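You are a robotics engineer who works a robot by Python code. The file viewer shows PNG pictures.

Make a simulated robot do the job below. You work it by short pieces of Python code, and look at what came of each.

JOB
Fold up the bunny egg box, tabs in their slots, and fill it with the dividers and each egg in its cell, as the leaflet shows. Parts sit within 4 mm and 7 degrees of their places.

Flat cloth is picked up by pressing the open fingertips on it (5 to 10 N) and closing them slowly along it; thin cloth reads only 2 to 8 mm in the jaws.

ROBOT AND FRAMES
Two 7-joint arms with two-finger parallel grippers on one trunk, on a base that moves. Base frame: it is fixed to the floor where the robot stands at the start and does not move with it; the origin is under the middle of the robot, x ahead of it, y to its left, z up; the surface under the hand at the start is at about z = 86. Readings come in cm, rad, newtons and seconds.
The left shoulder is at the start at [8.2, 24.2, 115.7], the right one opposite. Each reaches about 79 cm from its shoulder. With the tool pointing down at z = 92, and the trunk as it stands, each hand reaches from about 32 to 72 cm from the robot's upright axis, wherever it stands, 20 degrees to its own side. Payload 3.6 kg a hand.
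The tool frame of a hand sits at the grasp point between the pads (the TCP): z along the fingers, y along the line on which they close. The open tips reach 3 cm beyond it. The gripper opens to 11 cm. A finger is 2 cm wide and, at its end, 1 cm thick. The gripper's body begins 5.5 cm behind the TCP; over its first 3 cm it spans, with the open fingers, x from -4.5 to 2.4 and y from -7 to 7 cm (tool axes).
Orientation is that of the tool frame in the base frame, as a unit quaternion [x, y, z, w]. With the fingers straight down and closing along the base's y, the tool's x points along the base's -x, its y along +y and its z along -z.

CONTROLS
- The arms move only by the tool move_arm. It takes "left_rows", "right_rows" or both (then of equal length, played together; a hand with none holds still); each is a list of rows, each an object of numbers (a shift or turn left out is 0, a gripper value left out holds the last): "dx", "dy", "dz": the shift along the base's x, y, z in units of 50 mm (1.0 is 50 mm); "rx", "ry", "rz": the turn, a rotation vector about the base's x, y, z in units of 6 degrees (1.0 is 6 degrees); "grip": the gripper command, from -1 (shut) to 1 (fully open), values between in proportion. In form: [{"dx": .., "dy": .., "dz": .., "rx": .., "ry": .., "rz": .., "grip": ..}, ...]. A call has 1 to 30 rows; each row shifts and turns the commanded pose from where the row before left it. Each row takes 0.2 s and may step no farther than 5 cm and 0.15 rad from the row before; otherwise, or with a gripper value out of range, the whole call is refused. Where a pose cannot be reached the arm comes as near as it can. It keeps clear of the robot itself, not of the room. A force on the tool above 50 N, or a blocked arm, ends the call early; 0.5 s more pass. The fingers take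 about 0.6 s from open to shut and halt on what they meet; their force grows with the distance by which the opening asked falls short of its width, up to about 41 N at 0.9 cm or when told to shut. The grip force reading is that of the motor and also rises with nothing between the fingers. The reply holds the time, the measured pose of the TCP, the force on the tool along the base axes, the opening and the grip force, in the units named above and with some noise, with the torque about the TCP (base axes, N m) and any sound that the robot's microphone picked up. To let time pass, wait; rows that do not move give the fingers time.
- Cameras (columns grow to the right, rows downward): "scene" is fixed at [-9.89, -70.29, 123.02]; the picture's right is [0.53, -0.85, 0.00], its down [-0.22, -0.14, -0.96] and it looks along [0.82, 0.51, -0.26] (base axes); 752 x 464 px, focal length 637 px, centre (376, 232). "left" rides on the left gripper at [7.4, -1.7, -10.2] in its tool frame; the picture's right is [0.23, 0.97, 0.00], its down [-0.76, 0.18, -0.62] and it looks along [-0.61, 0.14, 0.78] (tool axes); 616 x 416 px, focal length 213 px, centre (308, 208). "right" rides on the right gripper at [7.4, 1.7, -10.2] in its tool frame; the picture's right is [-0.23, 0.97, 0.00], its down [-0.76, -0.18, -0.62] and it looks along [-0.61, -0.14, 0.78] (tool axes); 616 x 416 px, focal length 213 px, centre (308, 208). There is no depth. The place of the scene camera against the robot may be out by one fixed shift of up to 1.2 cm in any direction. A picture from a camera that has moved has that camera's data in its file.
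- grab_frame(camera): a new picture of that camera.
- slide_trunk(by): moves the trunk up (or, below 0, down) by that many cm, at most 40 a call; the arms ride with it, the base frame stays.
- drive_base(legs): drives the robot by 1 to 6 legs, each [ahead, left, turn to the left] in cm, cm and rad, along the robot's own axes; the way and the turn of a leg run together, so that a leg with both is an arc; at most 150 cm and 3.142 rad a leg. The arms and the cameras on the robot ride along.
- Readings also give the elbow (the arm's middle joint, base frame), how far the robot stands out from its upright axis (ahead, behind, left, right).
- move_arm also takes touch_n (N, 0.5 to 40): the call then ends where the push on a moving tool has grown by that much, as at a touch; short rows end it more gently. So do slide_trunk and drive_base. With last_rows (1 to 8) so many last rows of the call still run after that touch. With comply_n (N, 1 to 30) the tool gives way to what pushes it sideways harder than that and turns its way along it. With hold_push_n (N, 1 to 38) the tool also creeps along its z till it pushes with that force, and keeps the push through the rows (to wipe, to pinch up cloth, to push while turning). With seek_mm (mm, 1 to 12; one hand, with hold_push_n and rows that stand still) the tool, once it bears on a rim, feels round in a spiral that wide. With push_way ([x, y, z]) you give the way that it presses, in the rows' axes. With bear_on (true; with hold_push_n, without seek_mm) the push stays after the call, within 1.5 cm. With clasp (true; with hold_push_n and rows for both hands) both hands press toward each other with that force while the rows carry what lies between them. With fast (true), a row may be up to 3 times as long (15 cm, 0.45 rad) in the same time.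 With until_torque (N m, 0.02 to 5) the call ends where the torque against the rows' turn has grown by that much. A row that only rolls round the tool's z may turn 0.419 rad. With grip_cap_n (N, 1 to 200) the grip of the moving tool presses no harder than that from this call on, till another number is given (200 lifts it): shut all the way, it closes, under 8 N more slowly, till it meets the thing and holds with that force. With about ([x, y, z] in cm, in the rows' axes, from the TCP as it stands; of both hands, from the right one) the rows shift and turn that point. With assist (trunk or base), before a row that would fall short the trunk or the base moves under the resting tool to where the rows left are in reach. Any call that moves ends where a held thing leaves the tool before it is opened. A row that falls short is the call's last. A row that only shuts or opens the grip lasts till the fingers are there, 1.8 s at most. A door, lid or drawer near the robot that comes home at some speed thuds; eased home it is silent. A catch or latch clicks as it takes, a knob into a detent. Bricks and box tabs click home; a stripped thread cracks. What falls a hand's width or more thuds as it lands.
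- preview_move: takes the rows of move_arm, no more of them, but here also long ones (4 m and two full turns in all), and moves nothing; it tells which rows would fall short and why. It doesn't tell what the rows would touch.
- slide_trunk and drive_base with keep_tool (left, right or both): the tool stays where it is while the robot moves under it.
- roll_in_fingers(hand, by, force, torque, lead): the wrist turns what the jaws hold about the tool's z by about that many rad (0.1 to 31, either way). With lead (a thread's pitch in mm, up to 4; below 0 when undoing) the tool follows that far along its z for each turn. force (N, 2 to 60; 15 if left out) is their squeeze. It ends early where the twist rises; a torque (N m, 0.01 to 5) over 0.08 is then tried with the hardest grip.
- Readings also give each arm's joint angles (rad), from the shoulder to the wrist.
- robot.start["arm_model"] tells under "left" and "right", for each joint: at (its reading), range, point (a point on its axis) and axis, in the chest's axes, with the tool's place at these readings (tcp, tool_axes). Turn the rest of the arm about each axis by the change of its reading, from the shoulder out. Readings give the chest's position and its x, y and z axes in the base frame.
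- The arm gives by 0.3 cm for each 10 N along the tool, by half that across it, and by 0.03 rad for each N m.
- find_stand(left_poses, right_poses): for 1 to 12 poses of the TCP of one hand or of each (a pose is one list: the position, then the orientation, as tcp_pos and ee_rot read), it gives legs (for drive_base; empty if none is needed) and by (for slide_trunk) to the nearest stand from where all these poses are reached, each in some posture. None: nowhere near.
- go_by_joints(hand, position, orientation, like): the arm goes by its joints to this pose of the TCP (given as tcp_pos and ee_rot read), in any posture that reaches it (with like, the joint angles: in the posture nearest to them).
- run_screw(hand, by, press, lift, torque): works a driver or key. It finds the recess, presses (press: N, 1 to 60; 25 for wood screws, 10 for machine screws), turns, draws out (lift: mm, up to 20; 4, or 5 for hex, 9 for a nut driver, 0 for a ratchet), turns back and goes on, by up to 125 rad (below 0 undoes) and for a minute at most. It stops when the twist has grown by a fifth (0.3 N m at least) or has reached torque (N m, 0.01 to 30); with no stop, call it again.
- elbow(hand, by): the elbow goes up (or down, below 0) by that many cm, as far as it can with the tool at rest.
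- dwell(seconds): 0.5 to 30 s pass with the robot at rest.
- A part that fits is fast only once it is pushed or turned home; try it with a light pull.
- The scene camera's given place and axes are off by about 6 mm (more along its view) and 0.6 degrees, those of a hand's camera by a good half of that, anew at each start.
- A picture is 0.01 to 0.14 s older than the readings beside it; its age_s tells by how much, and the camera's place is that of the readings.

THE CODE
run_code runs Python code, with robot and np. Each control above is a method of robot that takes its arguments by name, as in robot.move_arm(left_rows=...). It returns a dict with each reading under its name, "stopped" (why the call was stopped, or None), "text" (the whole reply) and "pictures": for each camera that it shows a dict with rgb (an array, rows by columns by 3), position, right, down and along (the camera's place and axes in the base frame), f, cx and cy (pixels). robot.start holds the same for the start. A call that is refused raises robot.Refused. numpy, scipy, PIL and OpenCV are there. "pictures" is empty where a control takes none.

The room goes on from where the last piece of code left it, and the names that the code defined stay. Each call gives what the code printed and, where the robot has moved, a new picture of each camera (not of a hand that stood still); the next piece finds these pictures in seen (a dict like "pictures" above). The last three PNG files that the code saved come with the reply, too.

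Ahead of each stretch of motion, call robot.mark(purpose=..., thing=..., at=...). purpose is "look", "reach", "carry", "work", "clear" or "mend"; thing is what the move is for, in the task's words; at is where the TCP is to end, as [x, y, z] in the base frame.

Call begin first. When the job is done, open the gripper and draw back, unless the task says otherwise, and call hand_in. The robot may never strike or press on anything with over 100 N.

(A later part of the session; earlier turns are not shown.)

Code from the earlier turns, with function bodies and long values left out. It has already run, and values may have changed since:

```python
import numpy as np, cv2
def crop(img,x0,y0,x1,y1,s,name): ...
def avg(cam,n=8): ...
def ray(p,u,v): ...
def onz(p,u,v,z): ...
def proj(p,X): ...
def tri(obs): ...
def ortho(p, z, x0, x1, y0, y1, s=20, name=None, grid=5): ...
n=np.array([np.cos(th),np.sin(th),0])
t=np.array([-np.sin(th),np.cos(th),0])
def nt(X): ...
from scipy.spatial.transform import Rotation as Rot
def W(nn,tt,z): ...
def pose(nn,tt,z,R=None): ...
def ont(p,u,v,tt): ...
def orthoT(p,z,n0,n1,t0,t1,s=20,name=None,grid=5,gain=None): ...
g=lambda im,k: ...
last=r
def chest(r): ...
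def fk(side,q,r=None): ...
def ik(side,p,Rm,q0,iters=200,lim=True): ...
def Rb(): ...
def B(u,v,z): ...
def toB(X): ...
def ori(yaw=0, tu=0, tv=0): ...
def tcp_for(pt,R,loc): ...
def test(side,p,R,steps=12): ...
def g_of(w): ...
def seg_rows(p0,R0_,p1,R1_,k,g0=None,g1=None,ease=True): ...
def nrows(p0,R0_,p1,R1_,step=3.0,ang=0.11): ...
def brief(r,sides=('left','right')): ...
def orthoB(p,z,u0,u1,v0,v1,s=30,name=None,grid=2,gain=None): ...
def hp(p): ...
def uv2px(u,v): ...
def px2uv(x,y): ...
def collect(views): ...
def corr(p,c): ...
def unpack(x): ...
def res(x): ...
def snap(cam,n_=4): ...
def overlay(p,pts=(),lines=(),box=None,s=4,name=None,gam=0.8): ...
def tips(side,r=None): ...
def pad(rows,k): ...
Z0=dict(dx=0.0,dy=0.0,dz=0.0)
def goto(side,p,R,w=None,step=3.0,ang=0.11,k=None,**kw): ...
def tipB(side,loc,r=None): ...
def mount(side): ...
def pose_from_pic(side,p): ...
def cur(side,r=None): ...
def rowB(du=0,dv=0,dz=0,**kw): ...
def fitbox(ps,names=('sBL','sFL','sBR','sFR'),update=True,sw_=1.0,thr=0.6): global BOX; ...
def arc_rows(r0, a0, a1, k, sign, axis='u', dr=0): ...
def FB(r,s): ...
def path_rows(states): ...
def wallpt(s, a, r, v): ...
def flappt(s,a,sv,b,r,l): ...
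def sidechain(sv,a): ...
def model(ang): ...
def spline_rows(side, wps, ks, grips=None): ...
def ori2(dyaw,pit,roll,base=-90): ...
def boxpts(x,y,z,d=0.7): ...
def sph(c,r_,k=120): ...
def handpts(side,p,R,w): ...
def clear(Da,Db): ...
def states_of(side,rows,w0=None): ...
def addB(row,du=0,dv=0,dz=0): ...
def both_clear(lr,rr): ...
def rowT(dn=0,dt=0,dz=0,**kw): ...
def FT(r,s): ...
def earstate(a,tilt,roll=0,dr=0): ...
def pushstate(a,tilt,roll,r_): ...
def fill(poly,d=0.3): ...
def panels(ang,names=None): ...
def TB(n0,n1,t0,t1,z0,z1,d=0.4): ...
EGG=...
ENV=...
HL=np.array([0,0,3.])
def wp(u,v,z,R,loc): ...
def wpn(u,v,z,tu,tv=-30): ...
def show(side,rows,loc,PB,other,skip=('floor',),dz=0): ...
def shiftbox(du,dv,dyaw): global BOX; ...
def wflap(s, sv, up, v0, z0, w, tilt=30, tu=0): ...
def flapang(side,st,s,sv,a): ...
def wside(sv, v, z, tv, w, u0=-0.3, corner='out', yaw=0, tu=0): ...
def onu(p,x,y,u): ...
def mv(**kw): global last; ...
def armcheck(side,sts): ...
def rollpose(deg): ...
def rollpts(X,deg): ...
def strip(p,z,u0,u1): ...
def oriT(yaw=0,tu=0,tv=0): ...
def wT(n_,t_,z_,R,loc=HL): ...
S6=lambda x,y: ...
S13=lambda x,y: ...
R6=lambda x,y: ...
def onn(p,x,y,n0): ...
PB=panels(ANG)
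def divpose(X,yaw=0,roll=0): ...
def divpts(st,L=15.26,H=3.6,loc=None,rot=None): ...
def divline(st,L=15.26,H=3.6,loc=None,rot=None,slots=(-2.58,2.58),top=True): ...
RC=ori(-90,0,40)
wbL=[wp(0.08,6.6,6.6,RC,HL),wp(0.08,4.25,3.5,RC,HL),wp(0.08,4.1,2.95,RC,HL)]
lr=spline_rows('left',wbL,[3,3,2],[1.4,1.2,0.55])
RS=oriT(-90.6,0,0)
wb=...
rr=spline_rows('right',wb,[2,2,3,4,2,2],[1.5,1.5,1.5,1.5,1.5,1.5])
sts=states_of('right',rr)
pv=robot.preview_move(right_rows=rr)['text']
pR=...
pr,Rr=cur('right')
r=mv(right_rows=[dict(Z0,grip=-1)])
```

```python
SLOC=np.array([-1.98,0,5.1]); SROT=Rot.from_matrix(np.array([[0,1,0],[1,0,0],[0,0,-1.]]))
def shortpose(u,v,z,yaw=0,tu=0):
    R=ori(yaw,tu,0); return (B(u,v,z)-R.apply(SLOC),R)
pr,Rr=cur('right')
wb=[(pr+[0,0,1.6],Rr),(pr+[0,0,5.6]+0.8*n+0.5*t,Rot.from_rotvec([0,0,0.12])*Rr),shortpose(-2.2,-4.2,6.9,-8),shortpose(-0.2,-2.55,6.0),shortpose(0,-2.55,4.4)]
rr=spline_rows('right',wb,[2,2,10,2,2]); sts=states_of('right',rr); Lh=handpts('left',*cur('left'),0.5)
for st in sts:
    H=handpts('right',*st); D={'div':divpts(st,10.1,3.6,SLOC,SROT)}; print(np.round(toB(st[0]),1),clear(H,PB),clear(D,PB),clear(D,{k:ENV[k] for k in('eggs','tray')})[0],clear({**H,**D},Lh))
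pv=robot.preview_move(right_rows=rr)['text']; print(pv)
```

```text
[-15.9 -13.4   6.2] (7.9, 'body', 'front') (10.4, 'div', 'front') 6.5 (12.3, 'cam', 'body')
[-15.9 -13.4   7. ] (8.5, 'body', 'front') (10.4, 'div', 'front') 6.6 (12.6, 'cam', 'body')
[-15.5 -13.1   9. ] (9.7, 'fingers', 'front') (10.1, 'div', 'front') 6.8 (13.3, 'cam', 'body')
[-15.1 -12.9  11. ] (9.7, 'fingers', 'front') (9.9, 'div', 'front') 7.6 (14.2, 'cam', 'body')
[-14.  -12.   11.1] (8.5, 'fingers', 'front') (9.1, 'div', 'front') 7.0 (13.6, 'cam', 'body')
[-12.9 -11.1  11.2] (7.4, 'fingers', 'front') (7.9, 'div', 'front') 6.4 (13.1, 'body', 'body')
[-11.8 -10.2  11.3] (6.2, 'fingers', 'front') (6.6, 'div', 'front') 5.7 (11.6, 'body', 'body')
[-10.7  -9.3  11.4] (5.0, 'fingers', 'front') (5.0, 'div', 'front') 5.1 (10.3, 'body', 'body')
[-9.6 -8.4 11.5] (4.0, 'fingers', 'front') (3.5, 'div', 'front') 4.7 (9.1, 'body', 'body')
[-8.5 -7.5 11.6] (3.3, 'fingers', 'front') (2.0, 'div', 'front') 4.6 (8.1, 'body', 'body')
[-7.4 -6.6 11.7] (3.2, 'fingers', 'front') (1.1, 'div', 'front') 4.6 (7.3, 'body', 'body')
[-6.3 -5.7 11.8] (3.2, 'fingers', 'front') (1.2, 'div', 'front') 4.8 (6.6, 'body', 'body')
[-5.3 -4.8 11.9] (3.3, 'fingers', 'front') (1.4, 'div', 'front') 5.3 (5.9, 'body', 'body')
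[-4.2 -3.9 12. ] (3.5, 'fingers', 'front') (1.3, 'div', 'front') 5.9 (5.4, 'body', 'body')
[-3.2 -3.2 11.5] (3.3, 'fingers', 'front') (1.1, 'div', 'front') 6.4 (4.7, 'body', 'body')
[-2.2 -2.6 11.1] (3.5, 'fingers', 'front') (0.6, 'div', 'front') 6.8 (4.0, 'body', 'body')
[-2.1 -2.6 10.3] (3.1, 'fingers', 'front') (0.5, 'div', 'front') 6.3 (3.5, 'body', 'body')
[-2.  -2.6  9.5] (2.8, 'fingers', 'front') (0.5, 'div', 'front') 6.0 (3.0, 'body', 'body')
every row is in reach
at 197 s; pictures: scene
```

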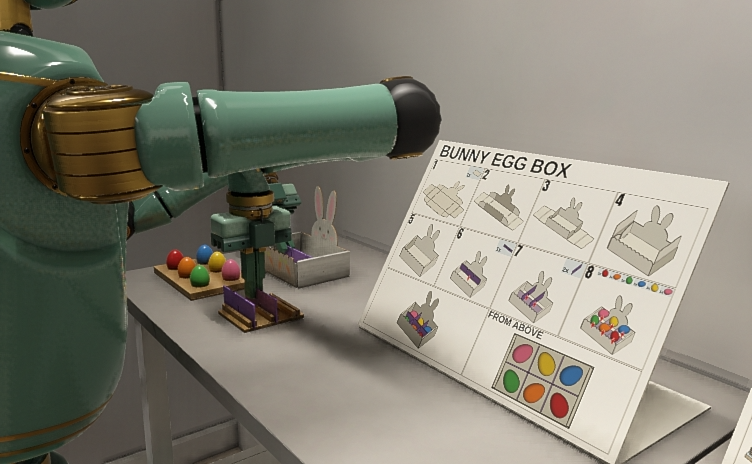

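```python
wb=[(pr+[0,0,1.6],Rr),(pr+[0,0,5.7]+0.8*n+0.5*t,Rot.from_rotvec([0,0,0.12])*Rr),shortpose(-2.2,-4.2,7.0,-8),shortpose(-0.1,-2.55,6.2),shortpose(0,-2.55,4.45)]
rr=spline_rows('right',wb,[2,2,10,2,2])
r=mv(right_rows=rr); brief(r); print(tipB('right',SLOC))
pR=snap('right',6); pL=snap('left',4); pS=snap('scene',6)
SL=divline(cur('right'),10.1,3.6,SLOC,SROT,(0,),False)
LD=[[B(0,-7.63,3.7),B(0,7.63,3.7)],[B(0,-7.63,0.15),B(0,7.63,0.15)]]+[[B(0,s,3.7),B(0,s,1.9)] for s in(-2.58,2.58)]
overlay(pR,s=2,name='ovR.png'); overlay(pR,lines=SL+LD,box=(230,70,410,250),s=6,name='zR.png',gam=0.65); overlay(pS,box=(245,205,355,290),s=11,name='zS.png')
```

```text
t 201.4 stopped: None
  left tcpB [0.12 5.98 5.2 ] z_ax [-0.002 -0.641 -0.768] F [-0.6 -1.6 -0.8] M [0.03 0.03 0.  ] w 0.52 gf 0.0 q [ 0.92  0.18 -0.38  1.41  1.95 -2.26 -0.28] elb [47.  51.  95.2]
  right tcpB [-2.03 -2.58  9.55] z_ax [ 0.005 -0.003 -1.   ] F [-0.5 -0.4 -0.8] M [-0.04  0.    0.01] w 0.1 gf 40.6 q [ 1.96  0.14 -1.91  1.44 -1.77  1.56 -2.2 ] elb [ 63.4  -1.5 121.5]
  > right joints allow a turn about the tool's z of: [5.585, -0.698]
  > stops so far: 1, the hardest at 69 N
[-0.03 -2.59  4.46]
at 201 s; pictures: scene, right, ovR.png, zR.png, zS.png
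```

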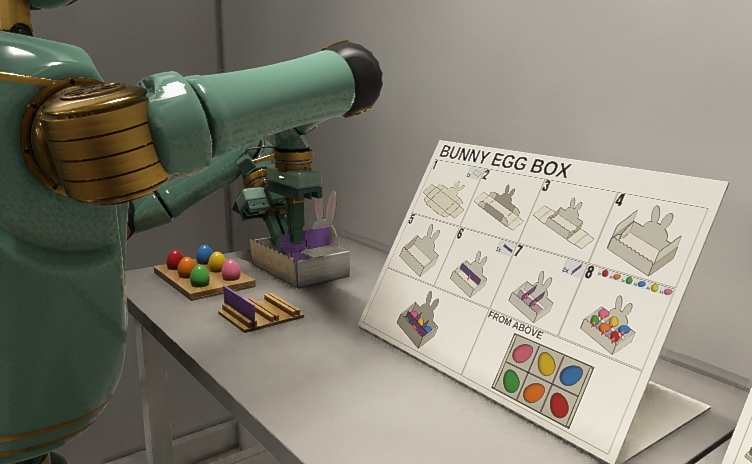

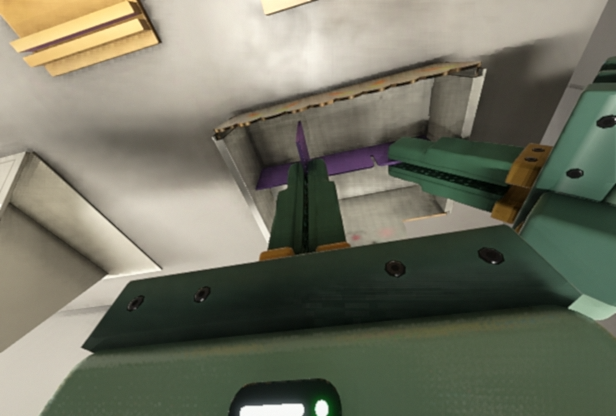

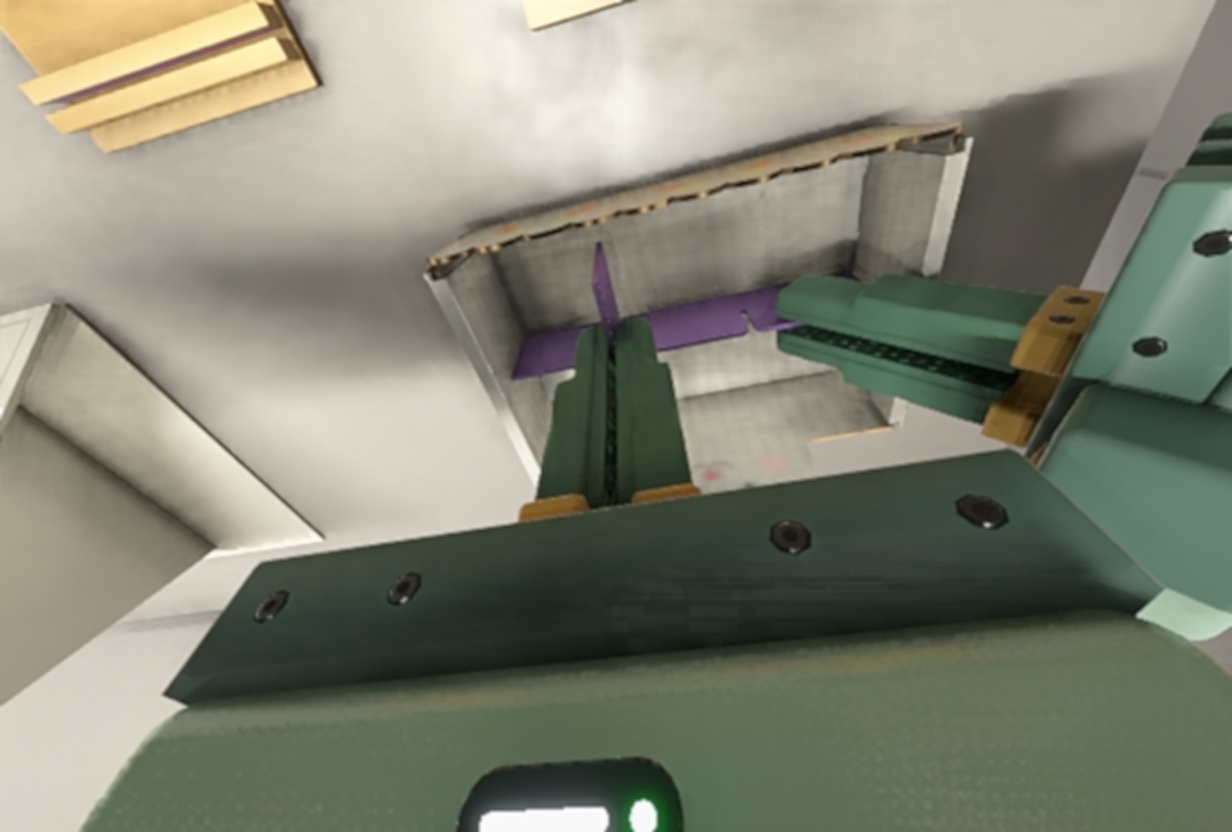

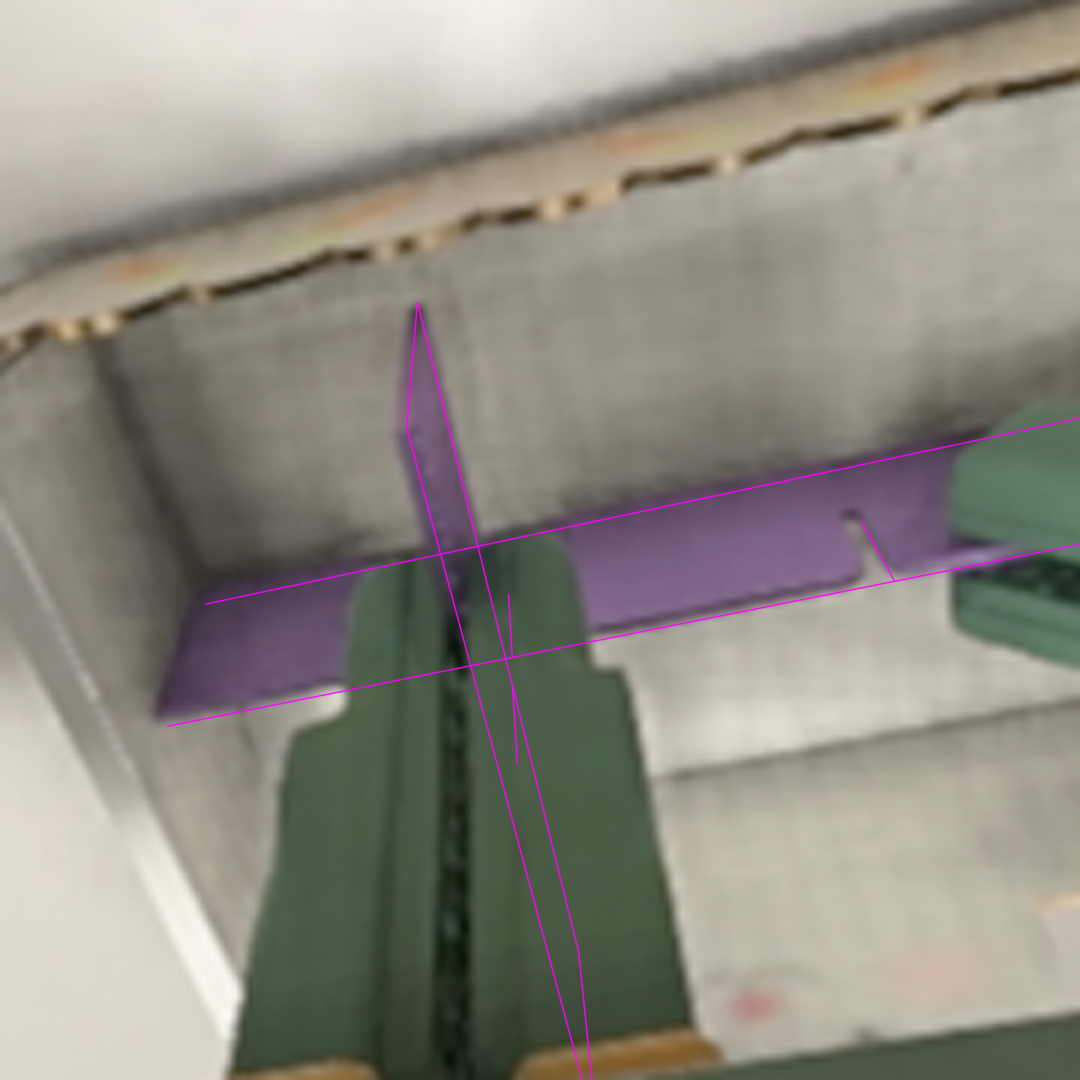

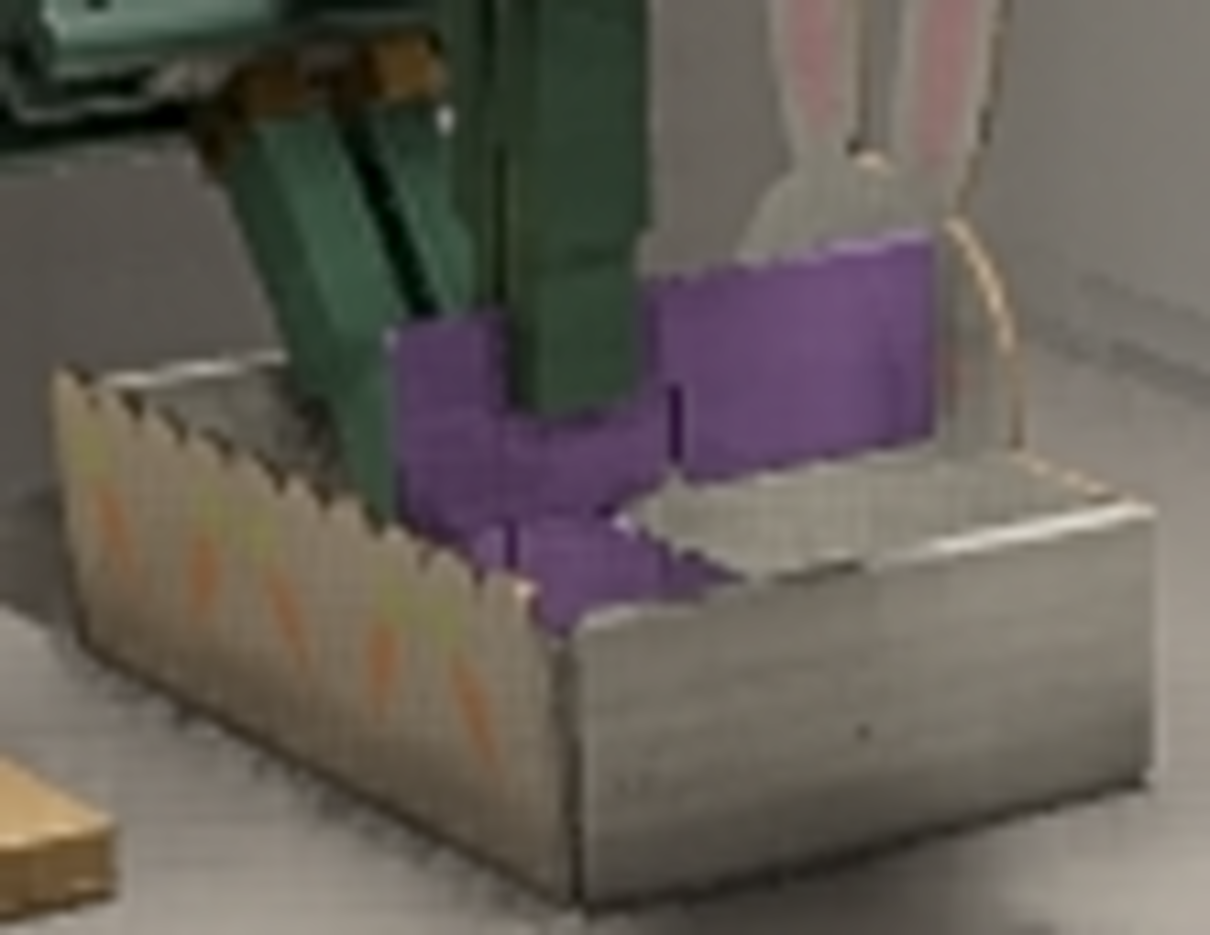

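```python
Z6=lambda x,y:(230+x/6,70+y/6)
for k,(x,y,z) in {'endR top':(156,717,3.7),'endR bot':(195,592,0.15),'slotL bottom':(851,516,1.9),'slotL mouth a':(857,581,3.7),'slotL mouth b':(905,572,3.7),'top mid':(700,611,3.7),'bot mid':(700,488,0.15)}.items(): print(k,np.round(toB(onz(pR,*Z6(x,y),86+z)),2))
wb=[shortpose(-0.12,-2.68,4.0),shortpose(-0.12,-2.68,3.0),shortpose(-0.1,-2.68,0.02)]
rr=spline_rows('right',wb,[1,3,6])
robot.mark(purpose='work',thing='first short divider (slot it onto the long one)',at=wb[-1][0].tolist())
r=mv(right_rows=rr,touch_n=4); brief(r); print(tipB('right',SLOC))
pR=snap('right',5); pS=snap('scene',5); SL=divline(cur('right'),10.1,3.6,SLOC,SROT,(0,),False)
overlay(pR,s=2,name='ovR.png'); overlay(pS,box=(245,205,355,290),s=11,name='zS.png')
```

```text
endR top [-0.19 -7.72  3.7 ]
endR bot [-0.25 -7.72  0.15]
slotL bottom [-0.11  2.44  1.9 ]
slotL mouth a [-0.12  2.1   3.7 ]
slotL mouth b [-0.11  2.72  3.7 ]
top mid [-0.14  0.02  3.7 ]
bot mid [-0.18  0.54  0.15]
t 203.9 stopped: None
  left tcpB [0.11 5.99 5.19] z_ax [-0.002 -0.641 -0.768] F [-0.7  0.8 -1. ] M [-0.02 -0.01  0.  ] w 0.52 gf 0.0 q [ 0.92  0.18 -0.38  1.41  1.95 -2.26 -0.28] elb [47.  51.  95.2]
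  right tcpB [-2.04 -2.81  5.24] z_ax [-0.001  0.004 -1.   ] F [-0.5 -0.4  0.5] M [ 0.03 -0.01  0.  ] w 0.1 gf 40.9 q [ 1.88  0.14 -1.94  1.43 -1.81  1.48 -2.17] elb [ 63.9  -1.5 118.7]
  > right joints allow a turn about the tool's z of: [5.585, -0.873]
  > stops so far: 1, the hardest at 69 N
[-0.07 -2.79  0.14]
at 204 s; pictures: scene, right, ovR.png, zS.png
```

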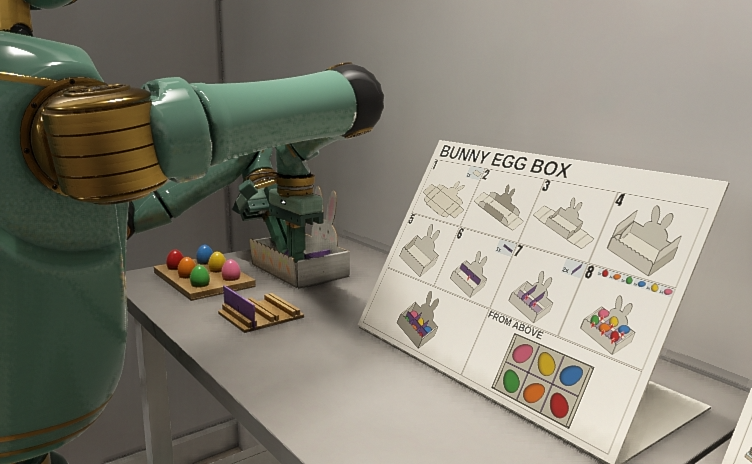

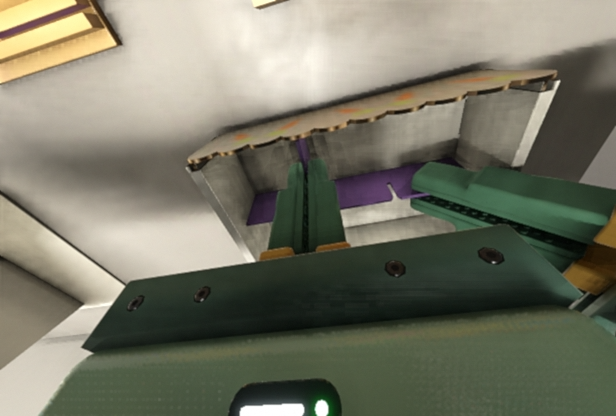

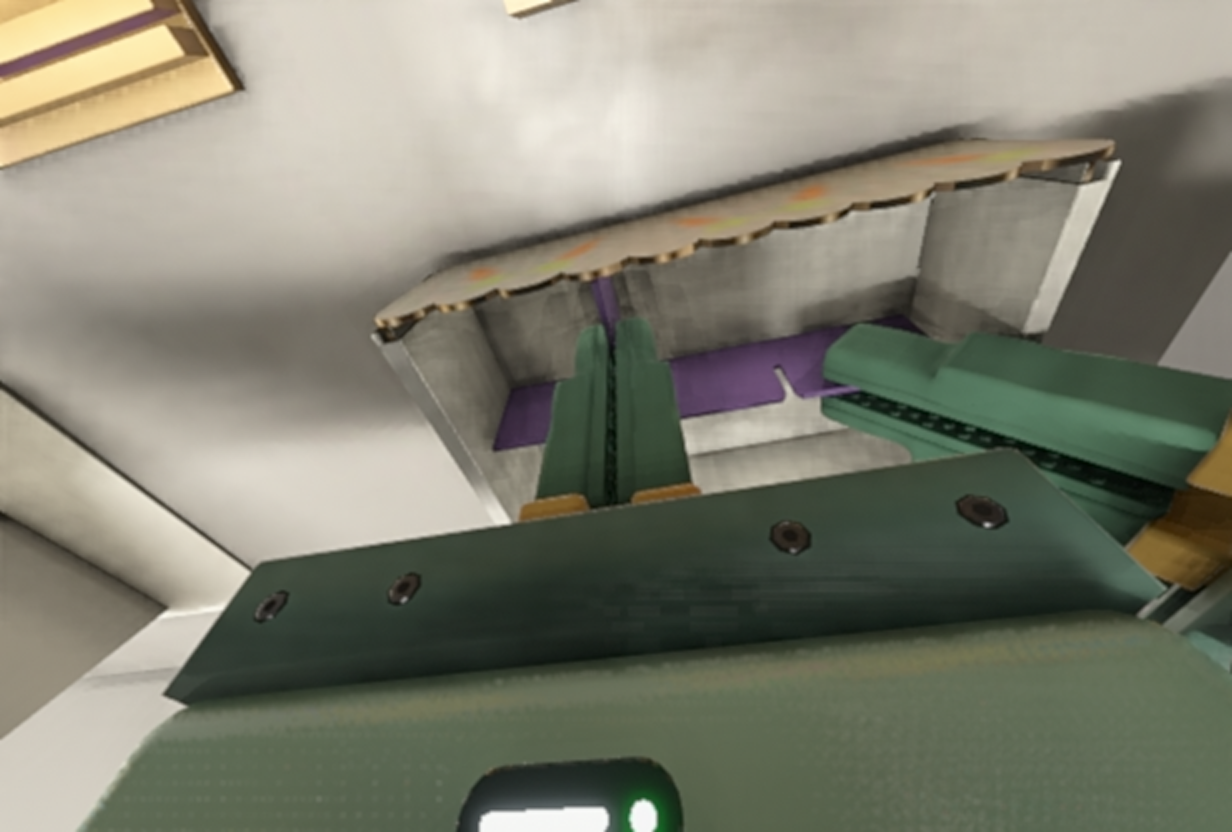

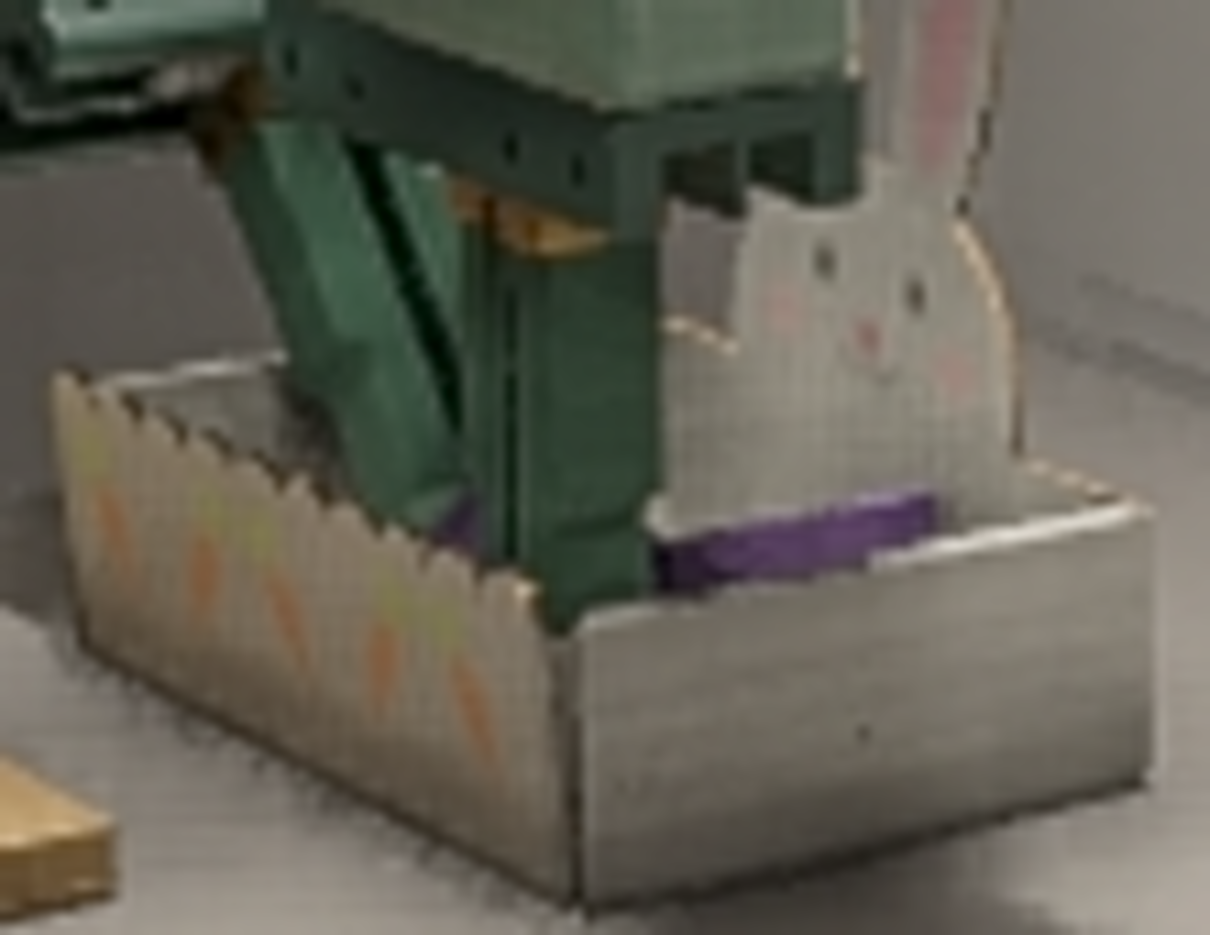

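```python
pS=snap('scene',8); overlay(pS,box=(160,235,250,300),s=14,name='zS.png'); overlay(pS,box=(480,320,610,440),s=8,name='zLeaf.png'); overlay(pS,box=(570,260,680,365),s=9,name='zLeaf8.png')
CELL={'pink':(2.65,5.15),'yellow':(2.65,0),'blue':(2.65,-5.15),'green':(-2.65,5.15),'orange':(-2.65,0),'red':(-2.65,-5.15)}
def prev(side,p,R):
    p0,R0_=cur(side); d=(p-p0)/5; w=np.degrees((R*R0_.inv()).as_rotvec())/6
    q=np.array(last[side+'_joint angles']); rv=(R*R0_.inv()).as_rotvec()
    for k in range(1,13): q,e=ik(side,p0+(p-p0)*k/12,(Rot.from_rotvec(rv*k/12)*R0_).as_matrix(),q)
    return np.round(q,2),round(float(e),3),robot.preview_move(**{side+'_rows':[dict(dx=d[0],dy=d[1],dz=d[2],rx=w[0],ry=w[1],rz=w[2])]})['text'][:110]
for side in('left','right'):
    for k,(a,b) in EGG.items(): print(side,k,*prev(side,*wT(a,b,4.0,oriT(0,0,0))))
```

```text
left blue [ 1.28  0.64 -1.15  2.07  2.17 -2.35  2.02] 0.0 every row is in reach
left yellow [ 1.33  0.48 -1.24  2.03  2.16 -2.34  2.15] 0.0 every row is in reach
left pink [ 1.37  0.31 -1.29  1.95  2.15 -2.33  2.24] 0.0 every row is in reach
left red [ 1.27  0.73 -1.19  2.3   2.19 -2.33  2.16] 0.0 every row is in reach
left orange [ 1.34  0.54 -1.29  2.25  2.18 -2.31  2.31] 0.0 every row is in reach
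left green [ 1.39  0.35 -1.36  2.16  2.17 -2.29  2.41] 0.0 every row is in reach
right blue [ 1.88 -0.27 -1.85  1.28 -1.8   1.56 -1.94] 0.0 every row is in reach
right yellow [ 1.91 -0.08 -1.86  1.55 -1.84  1.52 -1.84] 0.0 every row is in reach
right pink [ 1.93  0.1  -1.87  1.78 -1.88  1.49 -1.78] 0.0 every row is in reach
right red [ 1.89 -0.28 -1.82  1.45 -1.84  1.55 -1.74] 0.0 every row is in reach
right orange [ 1.91 -0.11 -1.83  1.71 -1.88  1.52 -1.64] 0.0 every row is in reach
right green [ 1.93  0.06 -1.85  1.93 -1.92  1.5  -1.58] 0.0 every row is in reach
at 204 s; pictures: scene, zS.png, zLeaf.png, zLeaf8.png
```

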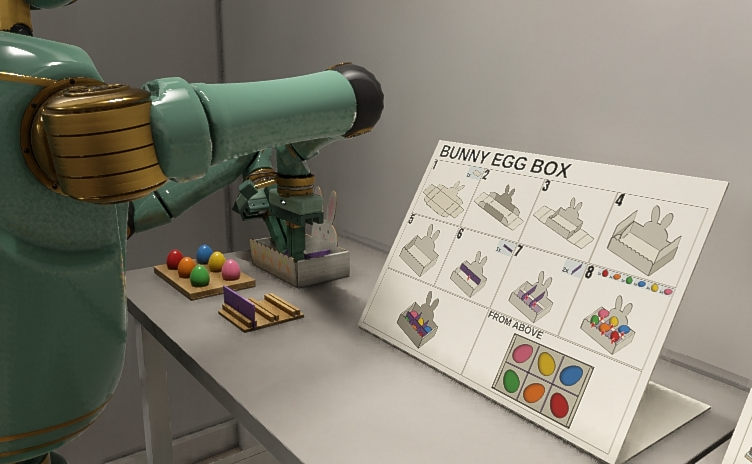

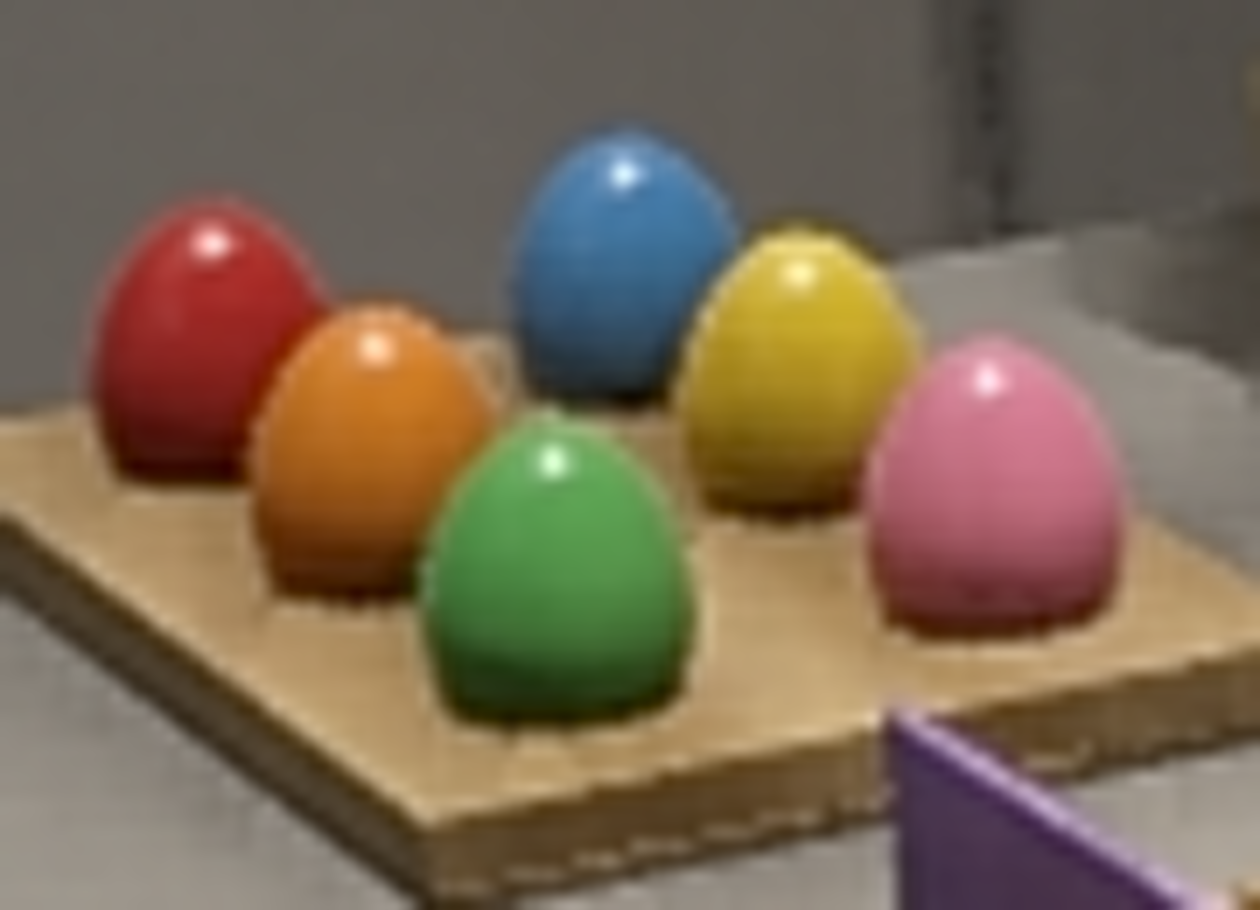

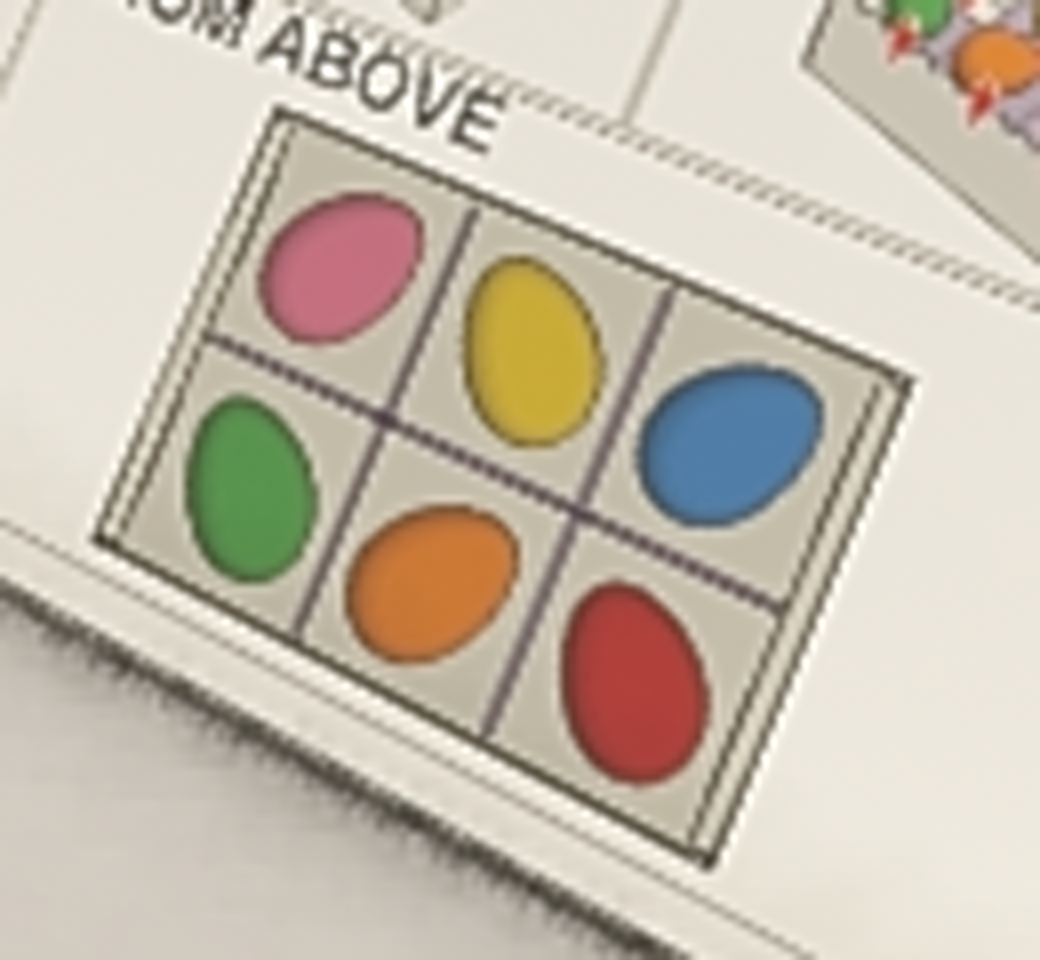

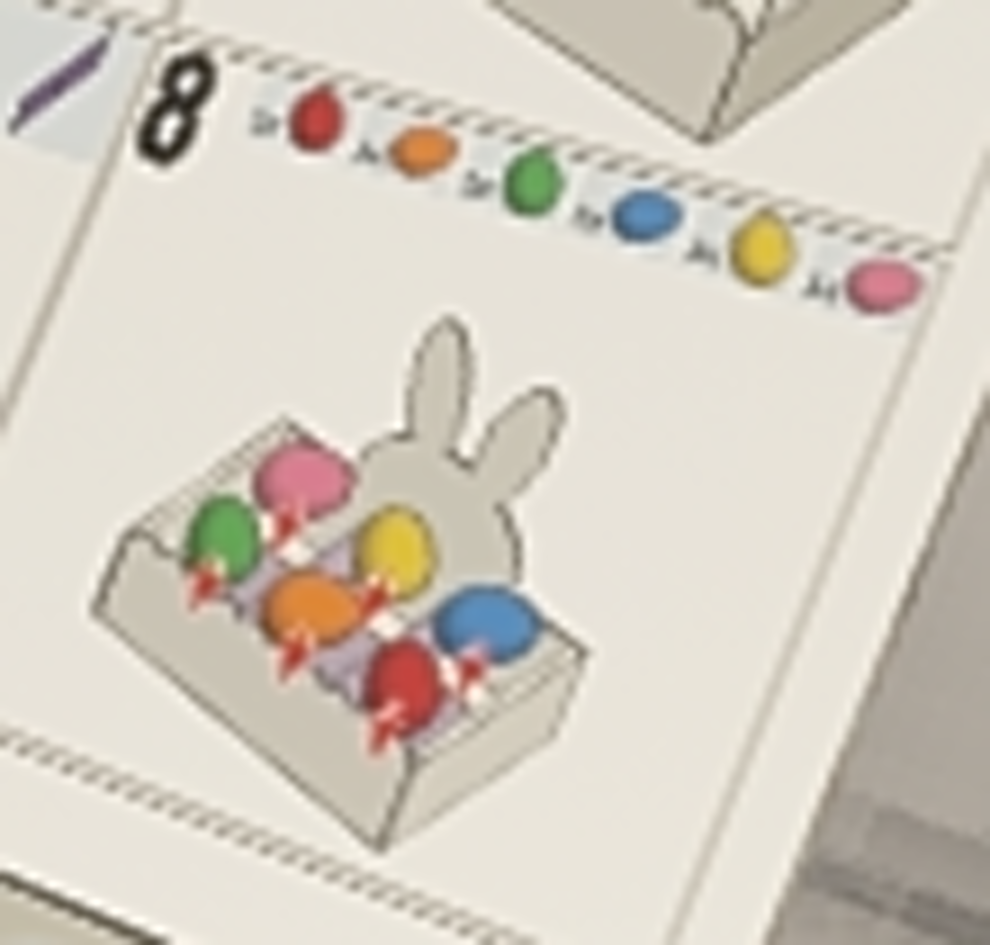

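```python
pr,Rr=cur('right'); pl,Rl=cur('left'); ax=Rl.apply([0,0,-1])
wbR=[(pr+[0,0,0.4],Rr),(pr+[0,0,5.0],Rr),wT(64,21.5,8.6,oriT(-42,0,0)),wT(54.3,15.0,6.8,RS),wT(53.76,14.8,4.6,RS),wT(53.76,14.8,2.55,RS)]
rr=spline_rows('right',wbR,[2,2,6,6,2,2],[1.5]*6)
wbL=[(pl+0.5*ax,Rl),(pl+5.5*ax,Rl),wT(66,41,9.5,oriT(-52,0,20)),wT(55.5,44.5,9.5,oriT(0,0,0))]
lr=pad(spline_rows('left',wbL,[2,2,6,8],[1.4,1.6,3.0,4.0]),len(rr))
print([clear(handpts('right',*st),PB)[0] for st in states_of('right',rr)]); print([clear(handpts('left',*st),{**PB,'eggs':ENV['eggs']})[0] for st in states_of('left',lr)]); print(both_clear(lr,rr))
pv=robot.preview_move(left_rows=lr,right_rows=rr)['text']; print(pv)
if pv.startswith('every'):
    robot.mark(purpose='reach',thing='second short divider (left hand lets go and heads for the eggs)',at=wbR[-1][0].tolist())
    r=mv(left_rows=lr,right_rows=rr); brief(r); print(nt(cur('right')[0]+cur('right')[1].apply(HL)))
    pR=snap('right',5); pL=snap('left',6); pS=snap('scene',5); overlay(pR,box=(220,100,360,260),s=7,name='zR.png',gam=0.6); overlay(pL,s=2,name='ovL.png'); overlay(pS,box=(200,190,400,340),s=6,name='zS.png')
```

```text
[2.2, 2.3, 2.5, 3.1, 2.2, 2.1, 2.4, 2.6, 2.9, 3.5, 4.2, 5.5, 7.2, 9.0, 10.7, 12.2, 11.5, 10.9, 10.2, 9.5]
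[0.8, 0.8, 0.9, 1.7, 2.2, 3.0, 3.6, 4.3, 5.2, 5.5, 5.0, 4.8, 4.8, 4.8, 4.8, 4.9, 4.9, 4.8, 4.8, 4.8]
[2.1, 2.2, 3.8, 5.4, 5.7, 6.2, 6.8, 7.4, 7.5, 7.5, 7.7, 8.1, 8.8, 9.7, 10.9, 12.3, 12.5, 12.6, 12.6, 12.7]
every row is in reach
t 208.5 stopped: None
  left tcpB [-17.82  16.44  12.35] z_ax [ 0.005  0.002 -1.   ] F [0.1 0.3 1.1] M [-0.   -0.04  0.01] w 4.01 gf 0.1 q [ 1.48  0.92 -1.21  2.28  2.34 -2.24  1.96] elb [ 41.3  68.8 111.5]
  right tcpB [-19.6  -13.24   5.67] z_ax [-0.     0.001 -1.   ] F [ 0.6 -0.4 -0.3] M [ 0.02  0.02 -0.02] w 1.49 gf 0.0 q [ 1.83  0.47 -1.86  2.34 -2.16  1.6  -0.  ] elb [ 63.6 -11.5 117.6]
  > left joints allow a turn about the tool's z of: [5.411, -1.222]
  > right joints allow a turn about the tool's z of: [3.491, -3.142]
  > stops so far: 1, the hardest at 69 N
[53.7 14.9 88.7]
at 208 s; pictures: scene, right, left, zR.png, ovL.png, zS.png
```

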